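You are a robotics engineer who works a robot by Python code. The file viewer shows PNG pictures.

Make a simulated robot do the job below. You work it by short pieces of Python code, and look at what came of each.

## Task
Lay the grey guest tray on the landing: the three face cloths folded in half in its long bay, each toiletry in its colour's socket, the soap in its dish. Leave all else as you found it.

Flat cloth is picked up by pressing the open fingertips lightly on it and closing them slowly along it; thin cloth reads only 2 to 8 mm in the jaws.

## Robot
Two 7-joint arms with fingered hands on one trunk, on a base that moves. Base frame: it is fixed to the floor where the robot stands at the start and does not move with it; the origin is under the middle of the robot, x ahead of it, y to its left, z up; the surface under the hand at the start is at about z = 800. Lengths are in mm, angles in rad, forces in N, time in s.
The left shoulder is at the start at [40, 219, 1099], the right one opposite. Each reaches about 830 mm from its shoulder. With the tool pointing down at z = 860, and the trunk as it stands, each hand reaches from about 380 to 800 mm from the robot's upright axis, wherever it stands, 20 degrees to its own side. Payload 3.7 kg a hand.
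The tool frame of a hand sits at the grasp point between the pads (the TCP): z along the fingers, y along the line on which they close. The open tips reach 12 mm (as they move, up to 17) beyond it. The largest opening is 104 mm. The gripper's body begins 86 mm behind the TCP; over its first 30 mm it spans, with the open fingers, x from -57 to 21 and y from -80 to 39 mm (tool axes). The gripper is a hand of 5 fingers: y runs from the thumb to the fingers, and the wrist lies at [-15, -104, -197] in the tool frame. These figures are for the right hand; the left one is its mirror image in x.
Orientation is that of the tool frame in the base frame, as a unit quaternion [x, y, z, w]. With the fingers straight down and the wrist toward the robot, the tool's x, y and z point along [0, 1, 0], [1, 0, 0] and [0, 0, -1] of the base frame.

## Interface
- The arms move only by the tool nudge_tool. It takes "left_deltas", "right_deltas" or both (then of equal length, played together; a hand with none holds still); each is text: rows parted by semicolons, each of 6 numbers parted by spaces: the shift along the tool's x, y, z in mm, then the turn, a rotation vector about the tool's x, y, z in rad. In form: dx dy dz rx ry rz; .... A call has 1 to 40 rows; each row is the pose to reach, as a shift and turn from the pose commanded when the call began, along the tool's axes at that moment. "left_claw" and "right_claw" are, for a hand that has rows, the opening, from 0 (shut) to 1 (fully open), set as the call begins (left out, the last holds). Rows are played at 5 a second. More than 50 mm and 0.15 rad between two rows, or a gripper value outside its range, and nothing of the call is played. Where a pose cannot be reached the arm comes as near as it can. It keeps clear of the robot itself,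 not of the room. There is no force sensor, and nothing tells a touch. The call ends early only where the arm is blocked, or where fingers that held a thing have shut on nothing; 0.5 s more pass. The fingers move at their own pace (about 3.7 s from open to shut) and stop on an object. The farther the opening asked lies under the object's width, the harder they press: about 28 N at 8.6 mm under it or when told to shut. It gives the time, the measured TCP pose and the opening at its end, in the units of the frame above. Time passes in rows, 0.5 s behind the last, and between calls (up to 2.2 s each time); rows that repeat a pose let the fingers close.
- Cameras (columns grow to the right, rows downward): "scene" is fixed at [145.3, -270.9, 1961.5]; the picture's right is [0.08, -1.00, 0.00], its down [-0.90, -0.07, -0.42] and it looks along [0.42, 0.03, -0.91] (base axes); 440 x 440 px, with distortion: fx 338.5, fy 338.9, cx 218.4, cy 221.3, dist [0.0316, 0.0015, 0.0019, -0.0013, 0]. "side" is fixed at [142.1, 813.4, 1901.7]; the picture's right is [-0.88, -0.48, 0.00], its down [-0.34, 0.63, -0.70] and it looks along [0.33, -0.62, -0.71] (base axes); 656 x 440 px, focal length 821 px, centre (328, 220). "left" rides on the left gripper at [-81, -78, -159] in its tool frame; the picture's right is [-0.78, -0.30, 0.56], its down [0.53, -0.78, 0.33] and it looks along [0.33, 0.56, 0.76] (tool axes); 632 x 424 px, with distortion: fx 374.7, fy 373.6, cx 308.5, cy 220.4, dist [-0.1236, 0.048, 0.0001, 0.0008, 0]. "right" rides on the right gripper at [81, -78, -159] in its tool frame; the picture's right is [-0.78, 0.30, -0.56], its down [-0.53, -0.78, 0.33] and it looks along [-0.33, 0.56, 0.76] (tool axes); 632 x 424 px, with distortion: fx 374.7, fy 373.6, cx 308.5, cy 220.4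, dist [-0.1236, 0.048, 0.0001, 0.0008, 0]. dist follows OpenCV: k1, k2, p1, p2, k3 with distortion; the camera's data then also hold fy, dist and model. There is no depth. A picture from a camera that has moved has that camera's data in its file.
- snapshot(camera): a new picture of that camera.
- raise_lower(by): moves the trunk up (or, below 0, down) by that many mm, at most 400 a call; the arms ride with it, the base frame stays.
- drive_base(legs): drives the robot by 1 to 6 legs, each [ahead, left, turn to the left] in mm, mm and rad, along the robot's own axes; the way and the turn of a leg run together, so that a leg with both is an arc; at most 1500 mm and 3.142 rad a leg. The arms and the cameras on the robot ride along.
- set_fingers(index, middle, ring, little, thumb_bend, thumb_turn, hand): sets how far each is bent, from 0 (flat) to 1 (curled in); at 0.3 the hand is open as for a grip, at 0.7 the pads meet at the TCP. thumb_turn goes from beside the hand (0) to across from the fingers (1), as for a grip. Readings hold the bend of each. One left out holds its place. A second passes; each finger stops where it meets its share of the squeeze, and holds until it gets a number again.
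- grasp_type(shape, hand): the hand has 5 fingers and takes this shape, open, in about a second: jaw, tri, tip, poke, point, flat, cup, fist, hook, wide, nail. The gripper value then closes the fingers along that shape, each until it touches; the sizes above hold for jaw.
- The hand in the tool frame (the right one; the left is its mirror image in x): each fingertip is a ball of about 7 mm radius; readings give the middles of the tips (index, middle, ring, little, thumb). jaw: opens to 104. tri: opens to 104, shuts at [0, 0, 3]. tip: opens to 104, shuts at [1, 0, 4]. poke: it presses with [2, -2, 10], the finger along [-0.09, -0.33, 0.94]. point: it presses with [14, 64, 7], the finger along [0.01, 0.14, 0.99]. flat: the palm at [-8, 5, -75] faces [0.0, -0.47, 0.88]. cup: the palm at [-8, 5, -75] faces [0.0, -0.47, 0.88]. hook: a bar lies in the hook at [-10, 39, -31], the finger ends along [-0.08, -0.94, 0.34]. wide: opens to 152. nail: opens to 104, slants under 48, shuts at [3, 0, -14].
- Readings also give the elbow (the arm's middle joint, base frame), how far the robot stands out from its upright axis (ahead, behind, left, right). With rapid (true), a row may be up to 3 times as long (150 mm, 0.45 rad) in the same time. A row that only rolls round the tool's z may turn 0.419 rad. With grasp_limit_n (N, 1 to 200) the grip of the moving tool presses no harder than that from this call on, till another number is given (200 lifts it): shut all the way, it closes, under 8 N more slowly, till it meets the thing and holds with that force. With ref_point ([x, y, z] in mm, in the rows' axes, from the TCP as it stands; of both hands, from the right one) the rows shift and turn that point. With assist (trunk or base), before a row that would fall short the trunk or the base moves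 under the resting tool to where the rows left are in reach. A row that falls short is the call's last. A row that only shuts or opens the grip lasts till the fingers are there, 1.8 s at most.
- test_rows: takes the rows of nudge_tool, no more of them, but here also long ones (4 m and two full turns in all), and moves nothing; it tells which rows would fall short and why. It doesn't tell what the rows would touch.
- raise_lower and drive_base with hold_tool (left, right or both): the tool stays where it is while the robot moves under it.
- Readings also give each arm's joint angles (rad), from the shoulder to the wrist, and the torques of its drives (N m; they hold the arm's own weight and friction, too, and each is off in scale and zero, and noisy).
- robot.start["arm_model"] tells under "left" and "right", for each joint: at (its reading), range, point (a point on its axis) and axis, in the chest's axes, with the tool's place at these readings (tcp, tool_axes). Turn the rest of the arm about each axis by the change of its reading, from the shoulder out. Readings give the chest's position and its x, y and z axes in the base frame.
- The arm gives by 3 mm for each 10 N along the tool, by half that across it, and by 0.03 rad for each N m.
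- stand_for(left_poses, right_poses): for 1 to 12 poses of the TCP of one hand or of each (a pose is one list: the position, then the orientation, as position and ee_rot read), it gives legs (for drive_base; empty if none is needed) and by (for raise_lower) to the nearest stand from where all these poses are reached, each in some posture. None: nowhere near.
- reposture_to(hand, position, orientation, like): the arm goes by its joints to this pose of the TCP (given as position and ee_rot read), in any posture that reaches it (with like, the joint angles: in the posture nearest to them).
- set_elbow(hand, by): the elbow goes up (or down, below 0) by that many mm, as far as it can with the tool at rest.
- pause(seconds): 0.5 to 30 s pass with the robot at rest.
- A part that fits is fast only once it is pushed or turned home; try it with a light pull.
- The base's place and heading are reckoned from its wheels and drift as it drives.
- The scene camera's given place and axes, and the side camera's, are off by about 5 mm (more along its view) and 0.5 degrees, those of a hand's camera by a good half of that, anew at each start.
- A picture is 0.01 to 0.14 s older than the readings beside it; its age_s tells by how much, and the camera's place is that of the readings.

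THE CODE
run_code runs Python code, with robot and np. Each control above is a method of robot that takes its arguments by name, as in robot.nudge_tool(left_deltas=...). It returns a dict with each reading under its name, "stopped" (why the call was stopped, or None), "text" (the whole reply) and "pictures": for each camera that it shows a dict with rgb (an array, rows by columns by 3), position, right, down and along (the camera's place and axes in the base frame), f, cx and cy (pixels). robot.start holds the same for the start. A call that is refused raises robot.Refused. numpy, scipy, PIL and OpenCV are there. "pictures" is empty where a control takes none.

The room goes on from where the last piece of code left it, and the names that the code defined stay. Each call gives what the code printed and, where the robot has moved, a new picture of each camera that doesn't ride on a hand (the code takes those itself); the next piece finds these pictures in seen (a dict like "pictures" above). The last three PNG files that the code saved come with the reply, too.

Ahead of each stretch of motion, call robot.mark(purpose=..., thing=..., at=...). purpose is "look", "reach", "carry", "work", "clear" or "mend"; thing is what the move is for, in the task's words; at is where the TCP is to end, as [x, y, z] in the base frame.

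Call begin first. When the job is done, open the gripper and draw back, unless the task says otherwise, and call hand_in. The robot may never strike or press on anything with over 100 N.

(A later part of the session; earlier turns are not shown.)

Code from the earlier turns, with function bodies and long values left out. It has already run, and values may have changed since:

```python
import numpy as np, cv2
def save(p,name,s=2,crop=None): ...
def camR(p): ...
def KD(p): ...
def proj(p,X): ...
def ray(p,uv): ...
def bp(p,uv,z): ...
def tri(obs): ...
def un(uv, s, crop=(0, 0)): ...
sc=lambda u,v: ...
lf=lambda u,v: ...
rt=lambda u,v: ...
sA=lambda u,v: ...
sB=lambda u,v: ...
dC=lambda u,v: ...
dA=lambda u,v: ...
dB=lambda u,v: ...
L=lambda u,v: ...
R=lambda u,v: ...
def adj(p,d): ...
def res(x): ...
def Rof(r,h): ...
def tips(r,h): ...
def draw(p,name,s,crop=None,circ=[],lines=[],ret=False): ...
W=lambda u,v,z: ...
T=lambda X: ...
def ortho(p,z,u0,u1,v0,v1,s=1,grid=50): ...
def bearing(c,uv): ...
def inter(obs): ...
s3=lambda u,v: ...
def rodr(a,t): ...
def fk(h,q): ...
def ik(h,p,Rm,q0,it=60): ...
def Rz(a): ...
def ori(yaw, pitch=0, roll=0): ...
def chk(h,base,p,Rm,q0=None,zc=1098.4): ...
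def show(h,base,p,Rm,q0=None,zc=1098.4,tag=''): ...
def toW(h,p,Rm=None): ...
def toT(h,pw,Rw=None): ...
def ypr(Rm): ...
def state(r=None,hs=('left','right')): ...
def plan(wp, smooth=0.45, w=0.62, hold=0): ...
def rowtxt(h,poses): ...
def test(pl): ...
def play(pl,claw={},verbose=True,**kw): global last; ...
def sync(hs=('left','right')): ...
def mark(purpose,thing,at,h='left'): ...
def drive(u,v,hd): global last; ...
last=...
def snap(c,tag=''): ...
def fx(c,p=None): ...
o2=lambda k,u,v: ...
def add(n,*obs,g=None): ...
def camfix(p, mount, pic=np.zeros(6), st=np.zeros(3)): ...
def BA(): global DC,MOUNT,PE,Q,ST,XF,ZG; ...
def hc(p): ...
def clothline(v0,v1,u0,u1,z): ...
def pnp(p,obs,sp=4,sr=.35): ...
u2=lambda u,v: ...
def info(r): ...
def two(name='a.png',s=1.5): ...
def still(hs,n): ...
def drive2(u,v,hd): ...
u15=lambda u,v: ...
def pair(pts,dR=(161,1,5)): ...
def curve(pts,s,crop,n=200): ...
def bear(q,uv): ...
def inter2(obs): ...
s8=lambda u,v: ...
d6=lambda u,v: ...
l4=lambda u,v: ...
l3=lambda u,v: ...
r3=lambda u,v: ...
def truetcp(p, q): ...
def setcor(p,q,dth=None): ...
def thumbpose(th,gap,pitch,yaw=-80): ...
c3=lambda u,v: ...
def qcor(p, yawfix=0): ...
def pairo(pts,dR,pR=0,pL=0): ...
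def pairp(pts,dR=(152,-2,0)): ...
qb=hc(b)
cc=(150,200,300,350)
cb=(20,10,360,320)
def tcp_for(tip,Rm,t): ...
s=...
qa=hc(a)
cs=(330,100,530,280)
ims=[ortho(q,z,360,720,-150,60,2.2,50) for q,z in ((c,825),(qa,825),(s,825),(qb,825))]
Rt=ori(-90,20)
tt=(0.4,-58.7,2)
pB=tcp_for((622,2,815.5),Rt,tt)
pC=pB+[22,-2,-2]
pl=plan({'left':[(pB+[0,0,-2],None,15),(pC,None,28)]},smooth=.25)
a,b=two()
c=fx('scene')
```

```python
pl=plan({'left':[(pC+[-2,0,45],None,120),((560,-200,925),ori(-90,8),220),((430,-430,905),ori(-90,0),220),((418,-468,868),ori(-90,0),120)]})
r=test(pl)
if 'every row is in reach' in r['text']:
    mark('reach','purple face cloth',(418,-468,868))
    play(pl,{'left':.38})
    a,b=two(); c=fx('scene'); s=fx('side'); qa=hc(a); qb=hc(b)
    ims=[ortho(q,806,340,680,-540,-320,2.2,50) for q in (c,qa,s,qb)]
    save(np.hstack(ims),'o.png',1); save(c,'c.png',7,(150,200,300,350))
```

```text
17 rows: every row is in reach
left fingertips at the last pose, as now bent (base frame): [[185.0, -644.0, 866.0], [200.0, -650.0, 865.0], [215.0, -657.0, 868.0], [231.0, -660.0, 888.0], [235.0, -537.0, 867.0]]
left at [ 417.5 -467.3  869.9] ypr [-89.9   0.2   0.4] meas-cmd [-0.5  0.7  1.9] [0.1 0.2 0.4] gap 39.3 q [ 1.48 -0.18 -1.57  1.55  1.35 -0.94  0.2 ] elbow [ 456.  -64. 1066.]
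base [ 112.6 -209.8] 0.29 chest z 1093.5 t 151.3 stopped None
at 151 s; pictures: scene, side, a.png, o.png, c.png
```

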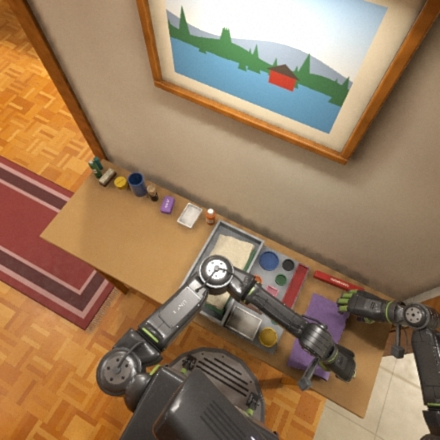

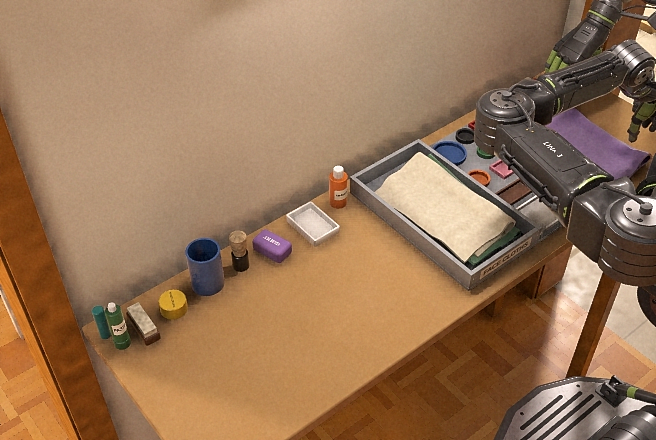

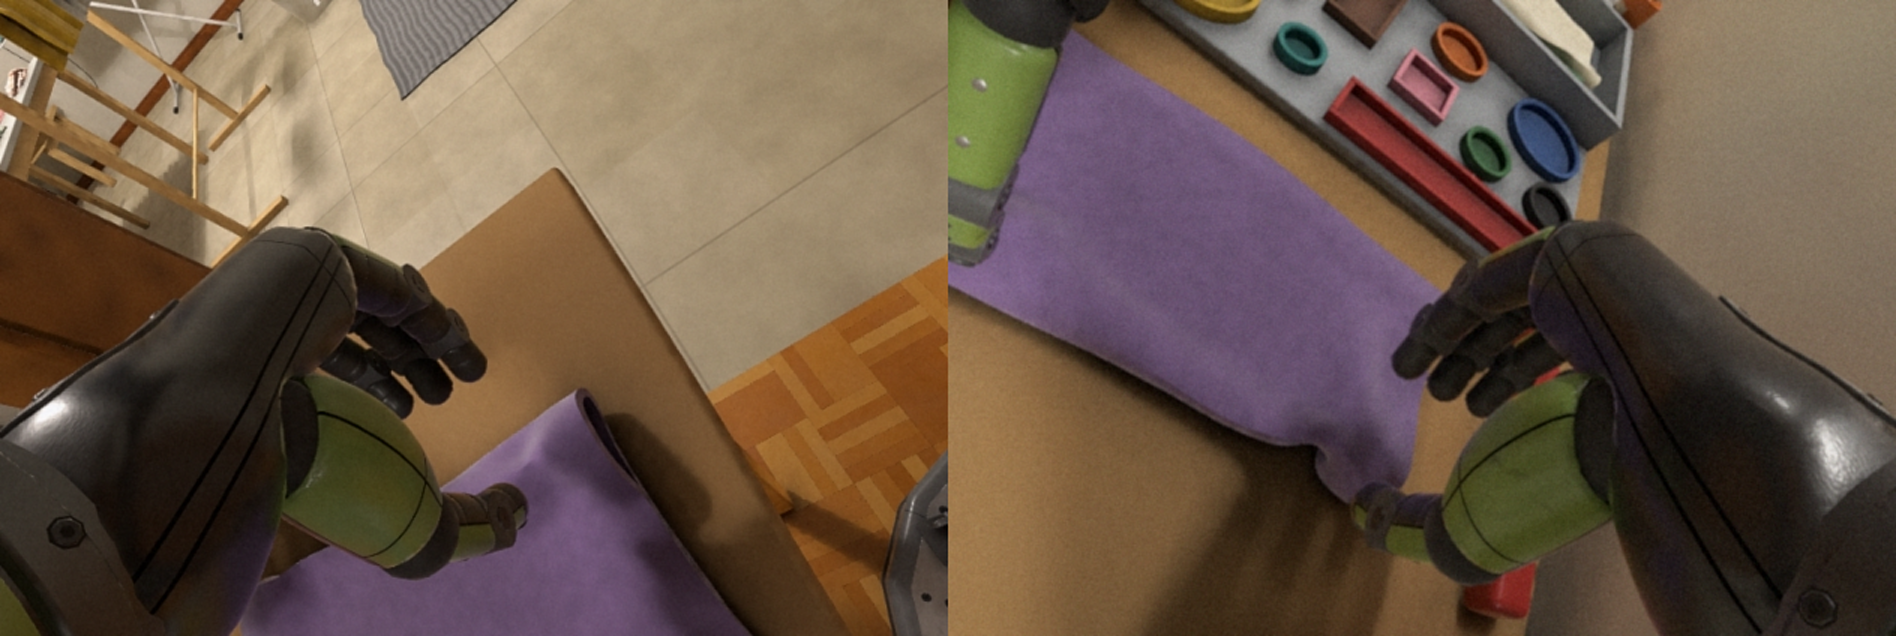

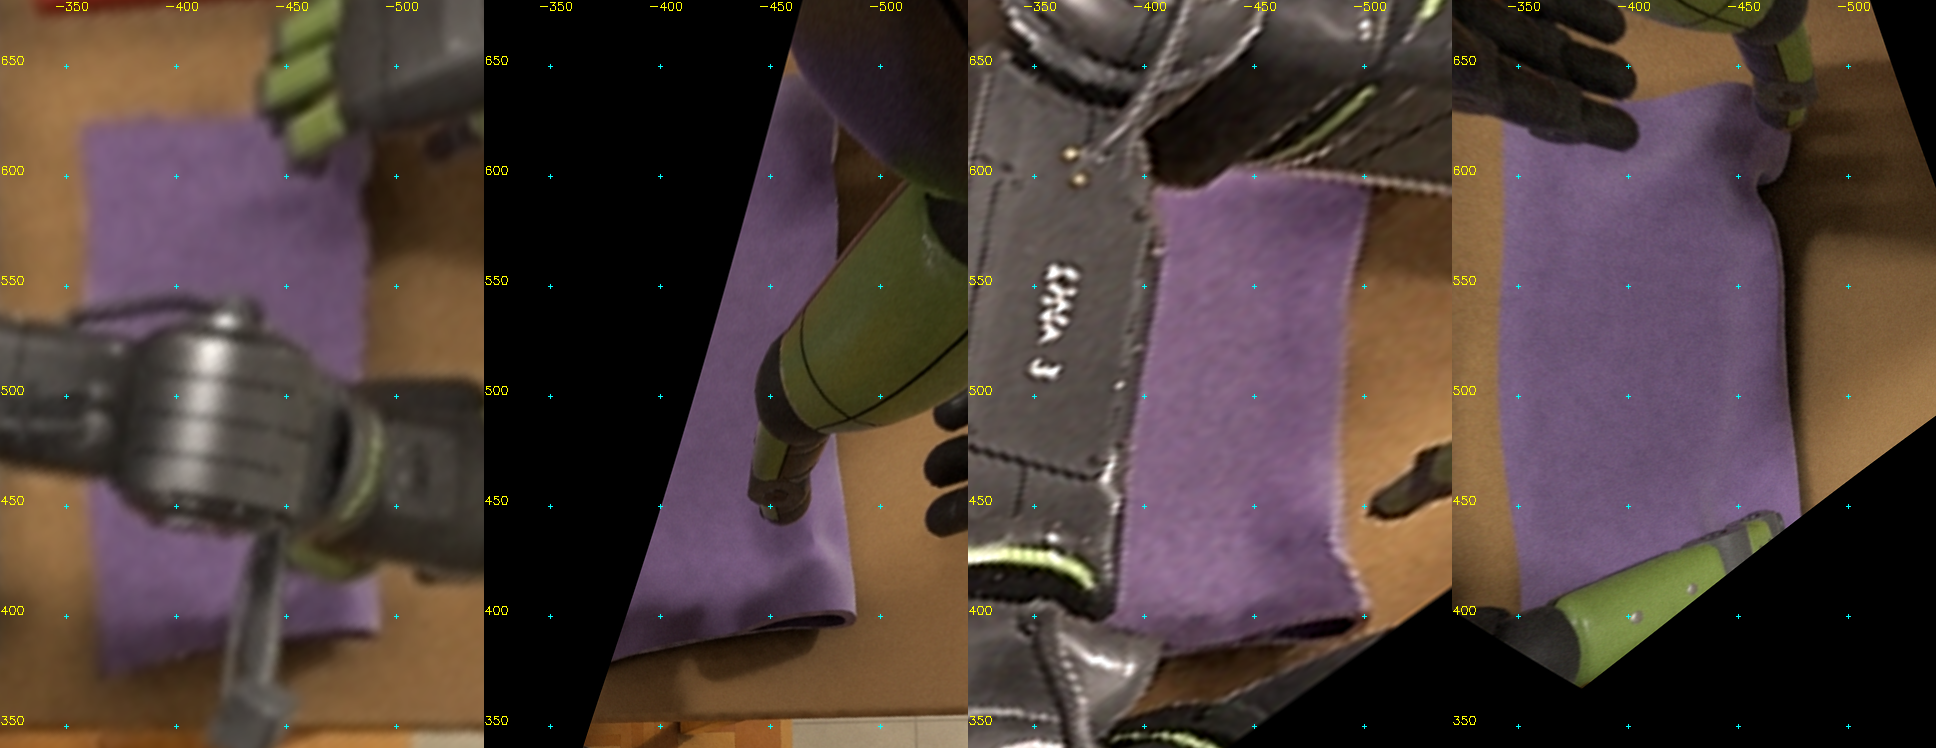

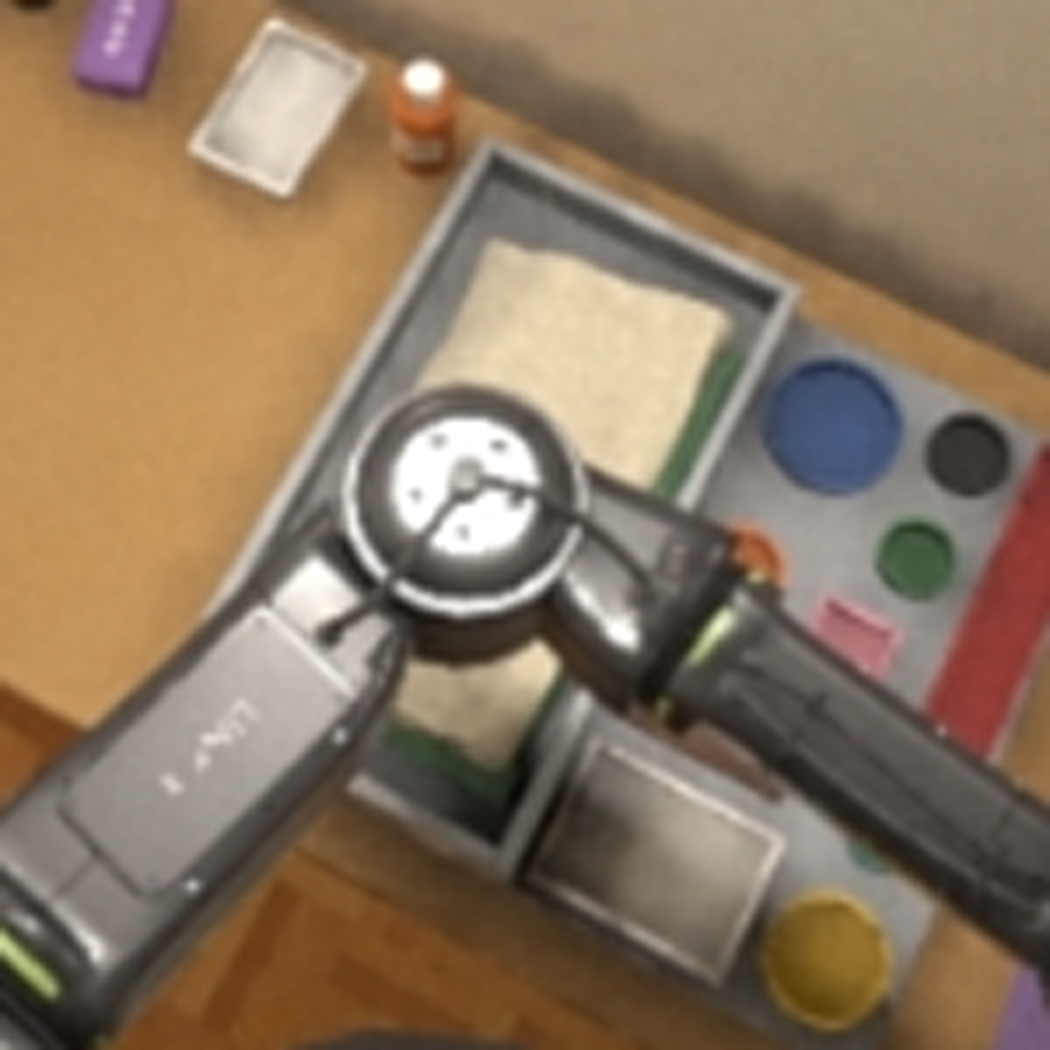

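```python
save(s,'s.png',8,(345,130,545,290))
save(b,'b1.png',4,(0,150,380,400))
save(a,'a1.png',4,(250,220,560,424))
```

```text
at 151 s; pictures: s.png, b1.png, a1.png
```

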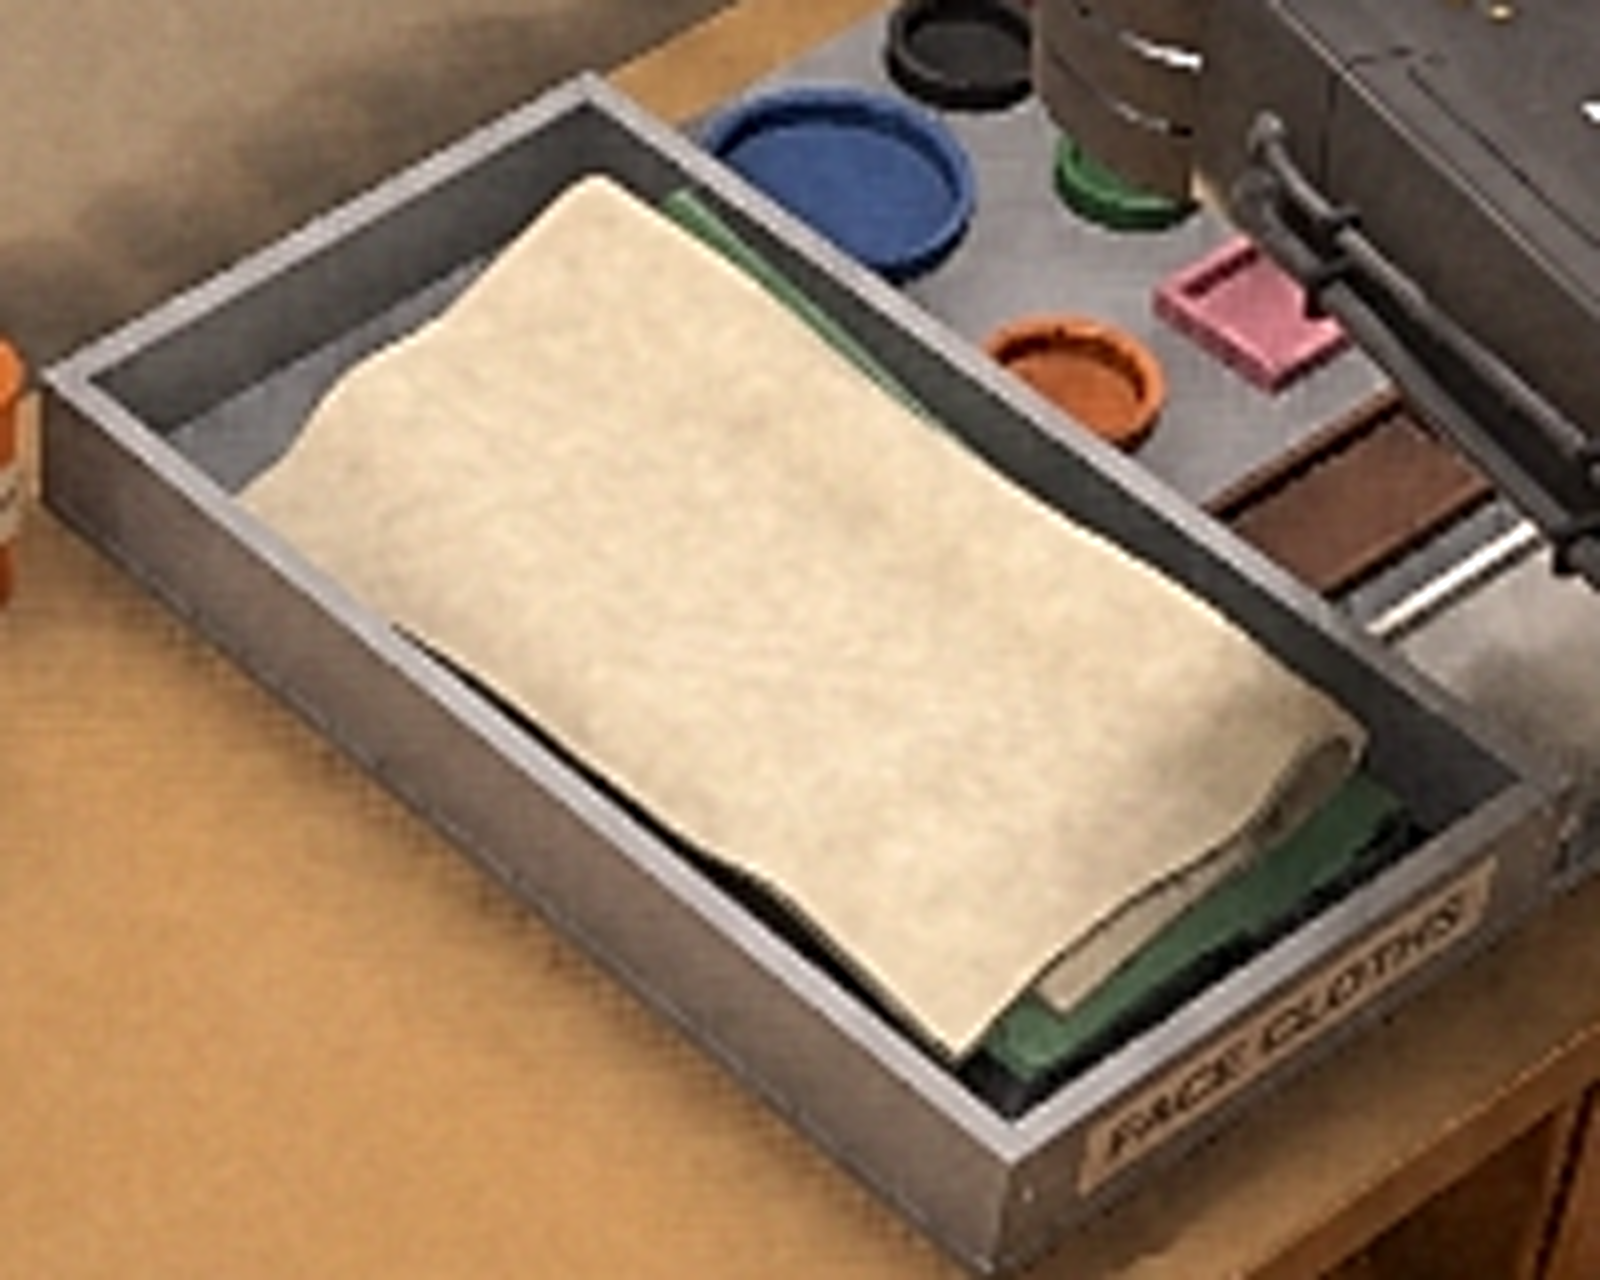

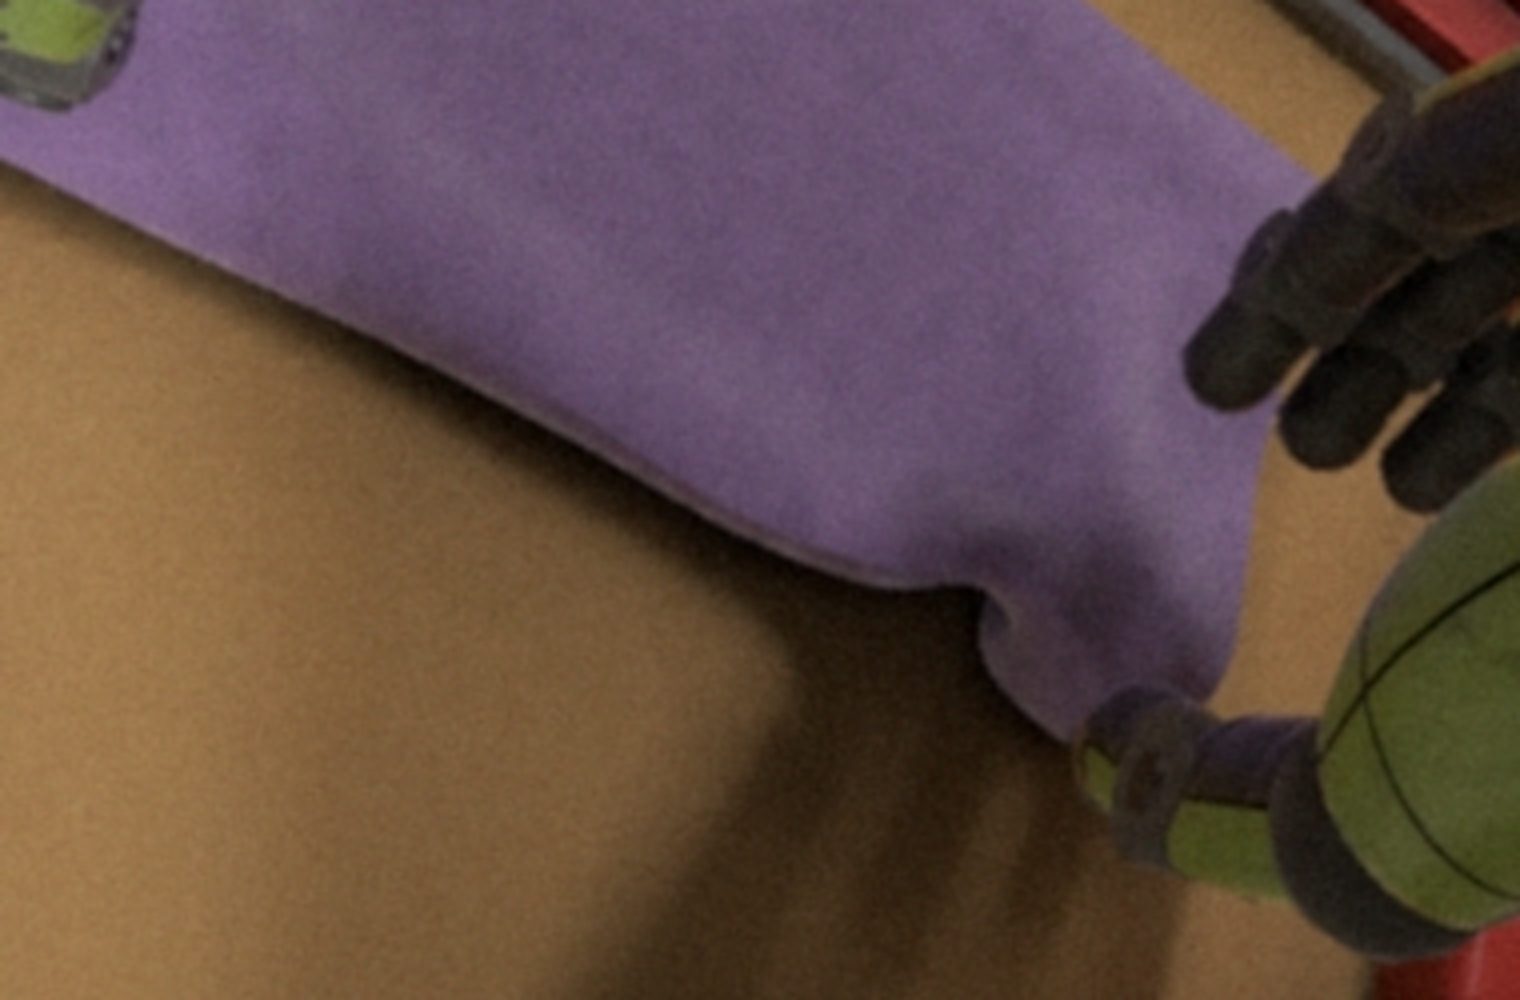

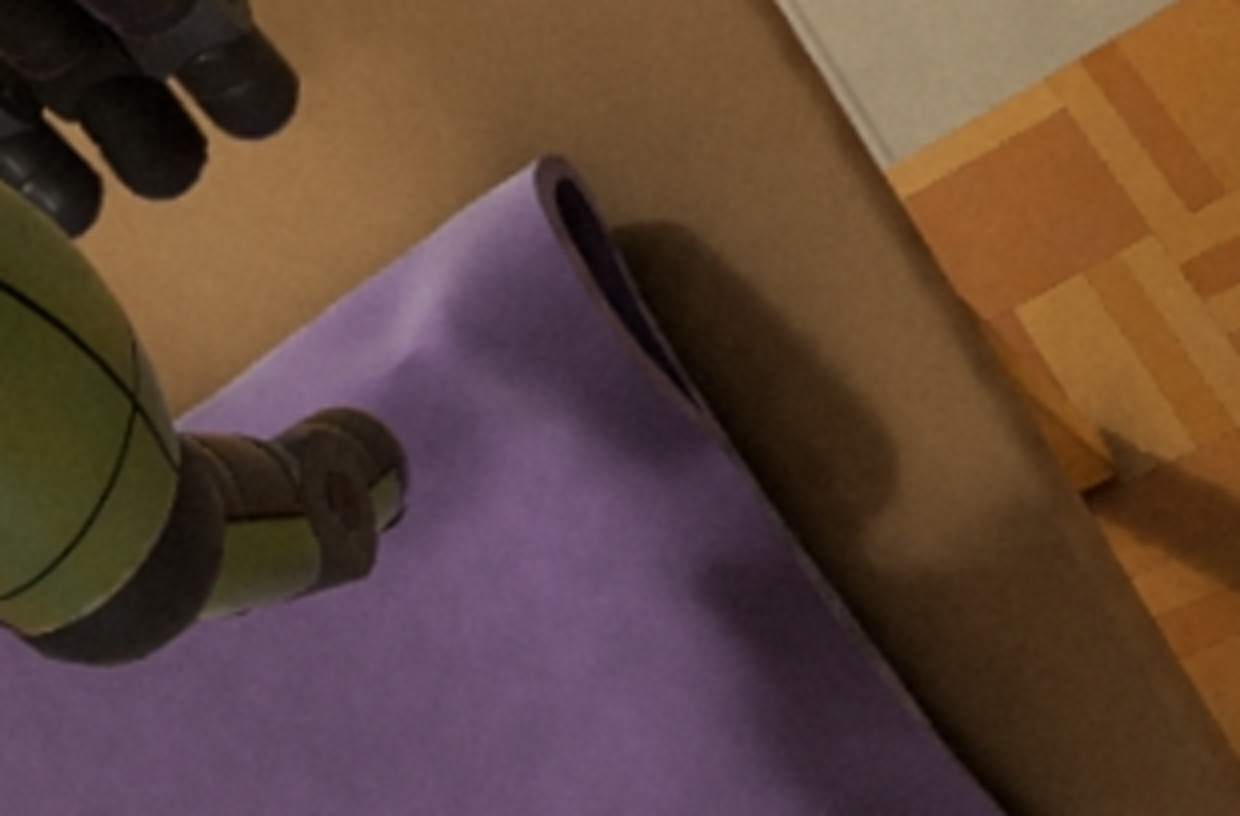

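```python
qa=qcor(a);qb=qcor(b)
ims=[ortho(q,806,340,680,-540,-320,2.2,50) for q in (c,qa,s,qb)]
save(np.hstack(ims),'o.png',1)
```

```text
at 151 s; pictures: o.png
```

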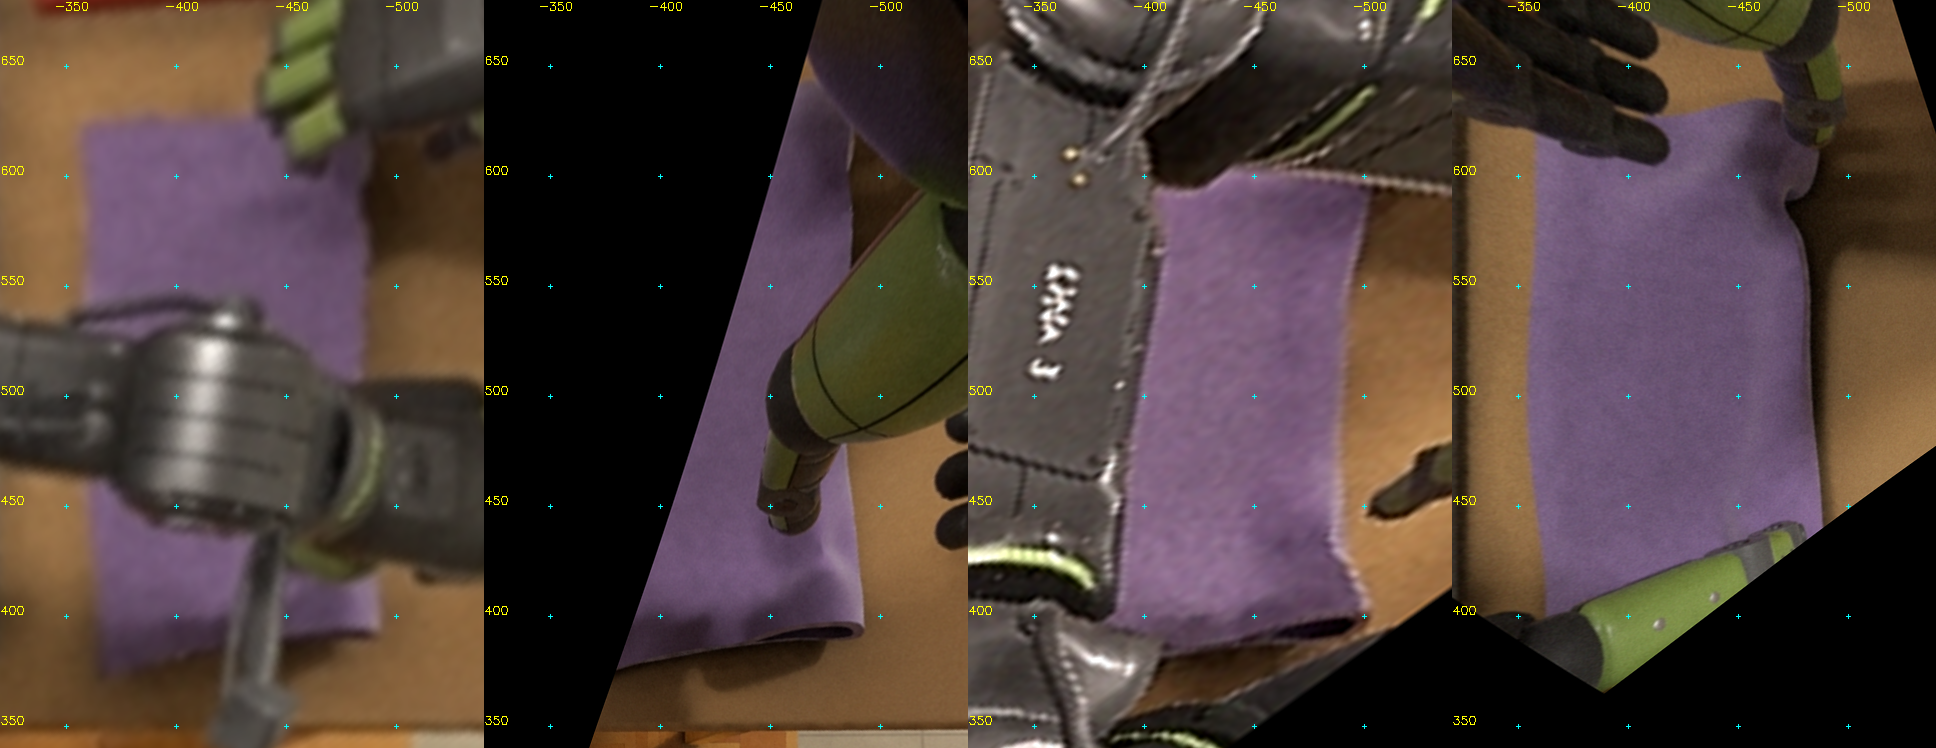

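```python
pl=plan({'left':[((417,-481,830),None,80),((417,-481,810),None,35)],'right':[((584,-477,831),None,80),((584,-477,811.3),None,35)]},smooth=.3)
r=test(pl)
if 'every row is in reach' in r['text']:
    mark('reach','purple face cloth',(417,-481,810))
    play(pl,{'left':.30,'right':.30})
    a,b=two()
```

```text
7 rows: every row is in reach
left fingertips at the last pose, as now bent (base frame): [[191.0, -626.0, 807.0], [207.0, -631.0, 807.0], [222.0, -640.0, 810.0], [235.0, -646.0, 824.0], [217.0, -577.0, 807.0]]
right fingertips at the last pose, as now bent (base frame): [[372.0, -631.0, 811.0], [389.0, -636.0, 812.0], [403.0, -642.0, 816.0], [418.0, -645.0, 828.0], [359.0, -682.0, 813.0]]
left at [ 416.5 -480.5  814.4] ypr [-89.9   0.1   0.5] meas-cmd [-0.5  0.5  4.4] [0.1 0.1 0.5] gap 30.6 q [ 1.33 -0.22 -1.61  1.45  1.23 -0.91  0.16] elbow [ 445.  -77. 1021.]
right at [ 587.5 -475.2  815.5] ypr [90.1  0.5 -0.6] meas-cmd [3.5 1.8 4.2] [ 0.1  0.5 -0.6] gap 31.7 q [ 1.4   0.99 -1.57  1.45  2.13 -1.17 -1.3 ] elbow [ 340. -680. 1063.]
base [ 112.7 -209.8] 0.29 chest z 1094.1 t 152.9 stopped None
at 153 s; pictures: scene, side, a.png
```

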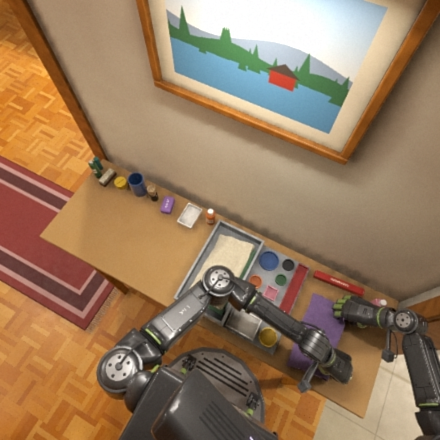

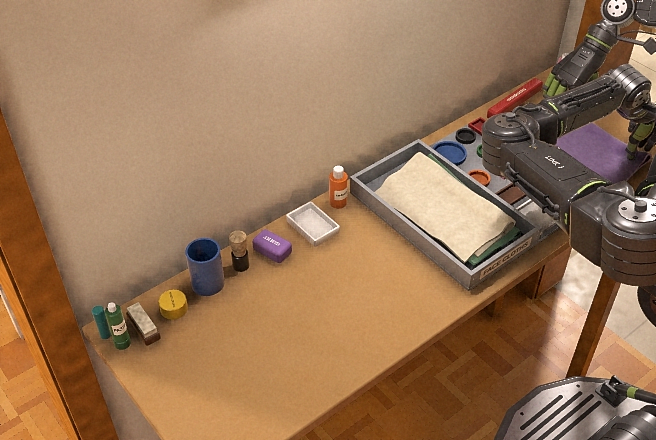

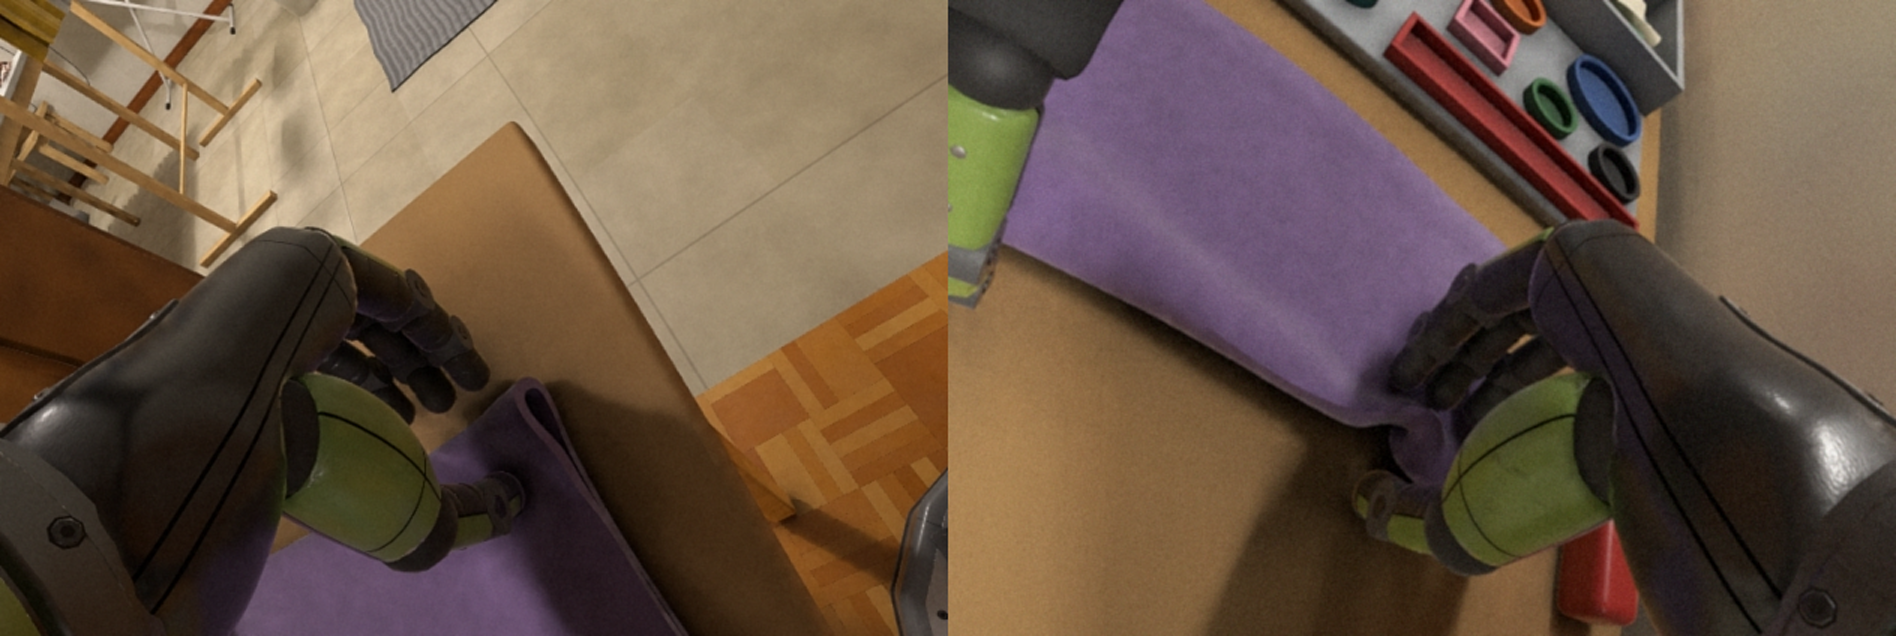

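```python
mark('reach','purple face cloth',(417,-481,811))
play(still(['left','right'],8),{'left':0,'right':0})
a,b=two()
```

```text
left at [ 417.1 -479.6  814.8] ypr [-89.9   0.1   0.5] meas-cmd [0.1 1.4 4.8] [0.1 0.1 0.5] gap 0.0 q [ 1.33 -0.22 -1.61  1.45  1.23 -0.91  0.15] elbow [ 445.  -78. 1021.]
right at [ 585.5 -473.7  816.1] ypr [90.5  0.5 -0.3] meas-cmd [1.5 3.3 4.8] [ 0.5  0.5 -0.3] gap 2.5 q [ 1.4   0.99 -1.57  1.45  2.13 -1.18 -1.31] elbow [ 341. -680. 1063.]
base [ 112.6 -209.8] 0.29 chest z 1094.0 t 156.3 stopped None
at 156 s; pictures: scene, side, a.png
```

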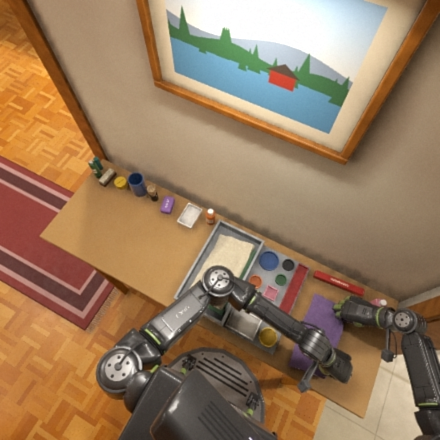

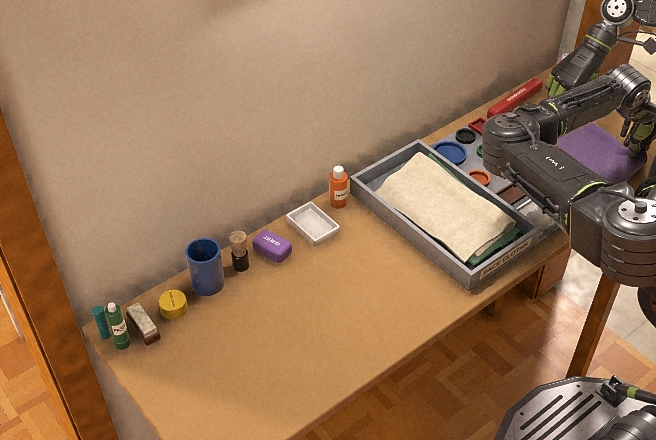

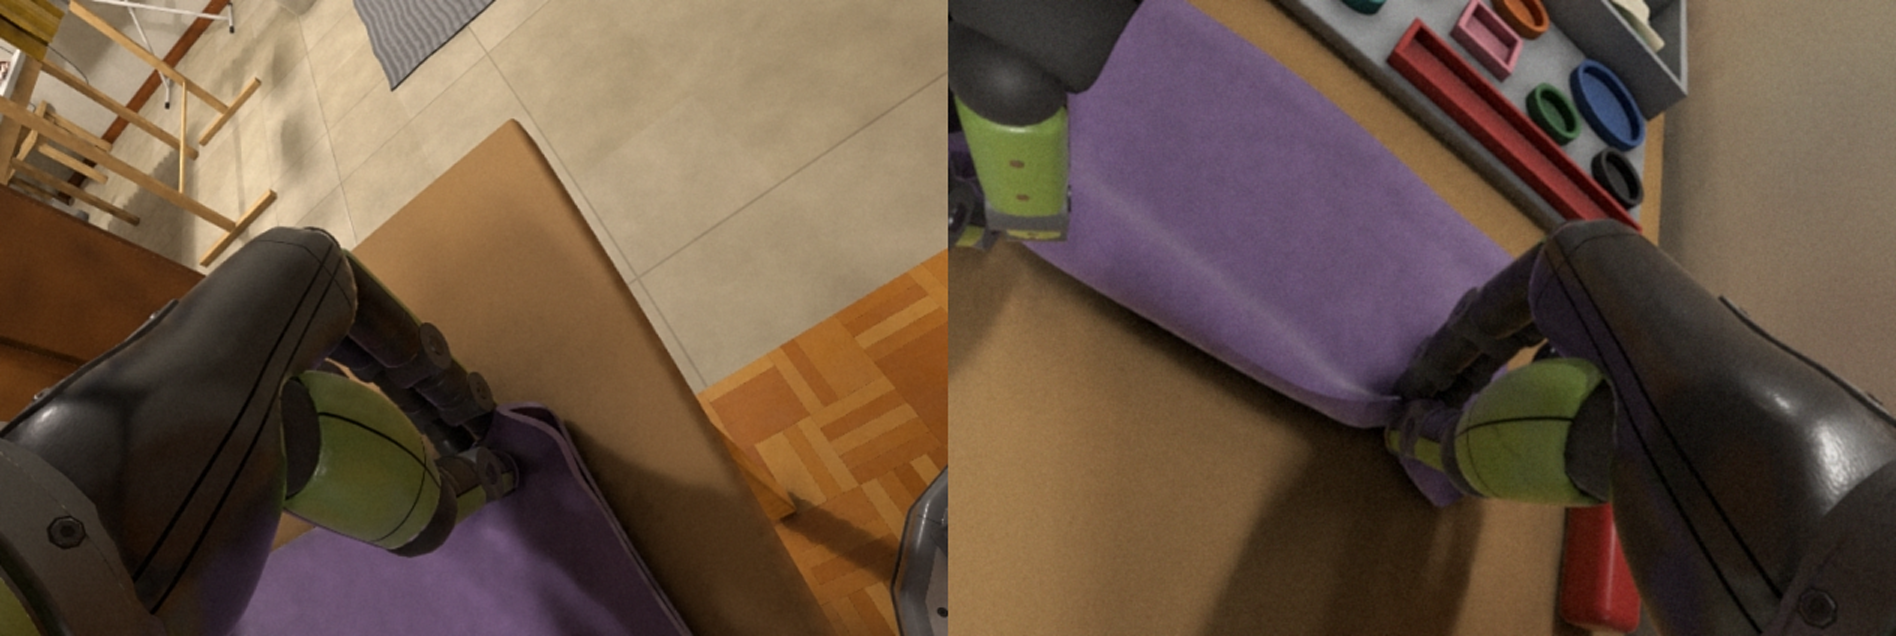

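```python
print(last['left_fingertips'],last['right_fingertips'])
pl=plan(pairp([((417,-478,835),0,50),((420,-455,890),0,110),((430,-415,950),0,130),((440,-385,975),0,110)],(167,3,1)))
mark('carry','purple face cloth',(440,-385,975))
play(pl)
print(last['left_fingertips'],last['right_fingertips'])
a,b=two(); c=fx('scene'); s=fx('side'); save(s,'s.png',6,(450,0,656,210)); save(c,'c.png',6,(230,230,420,410))
```

```text
[[-6.4, 0.7, 4.0], [9.0, 0.1, 3.8], [27.0, -1.3, 0.1], [43.2, 2.3, -11.1], [-0.6, -15.5, 3.1]] [[1.4, 15.6, 4.4], [-11.7, 17.2, 3.7], [-26.9, 8.4, 0.3], [-42.2, 10.1, -11.2], [-2.7, 1.8, 2.4]]
left at [ 438.7 -383.5  977.2] ypr [-89.9   0.3   0.3] meas-cmd [-1.3  1.5  2.2] [0.1 0.3 0.3] gap 0.0 q [ 1.68  0.08 -1.42  1.75  1.61 -1.06  0.14] elbow [ 464.   18. 1132.]
right at [ 607.5 -381.2  976.5] ypr [90.3 -0.2 -0.3] meas-cmd [0.5 0.8 0.5] [ 0.3 -0.2 -0.3] gap 2.1 q [ 1.72  0.78 -1.53  1.44  2.17 -1.33 -0.94] elbow [ 388. -637. 1132.]
base [ 112.6 -209.8] 0.29 chest z 1093.7 t 159.4 stopped None
[[-6.4, 0.7, 4.0], [9.0, 0.1, 3.8], [27.0, -1.3, 0.1], [43.2, 2.3, -11.1], [-1.5, -15.2, 2.4]] [[0.4, 15.1, 4.9], [-11.7, 17.2, 3.7], [-26.9, 8.4, 0.3], [-42.2, 10.1, -11.2], [-2.2, -0.4, 1.8]]
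at 160 s; pictures: scene, side, a.png, s.png, c.png
```

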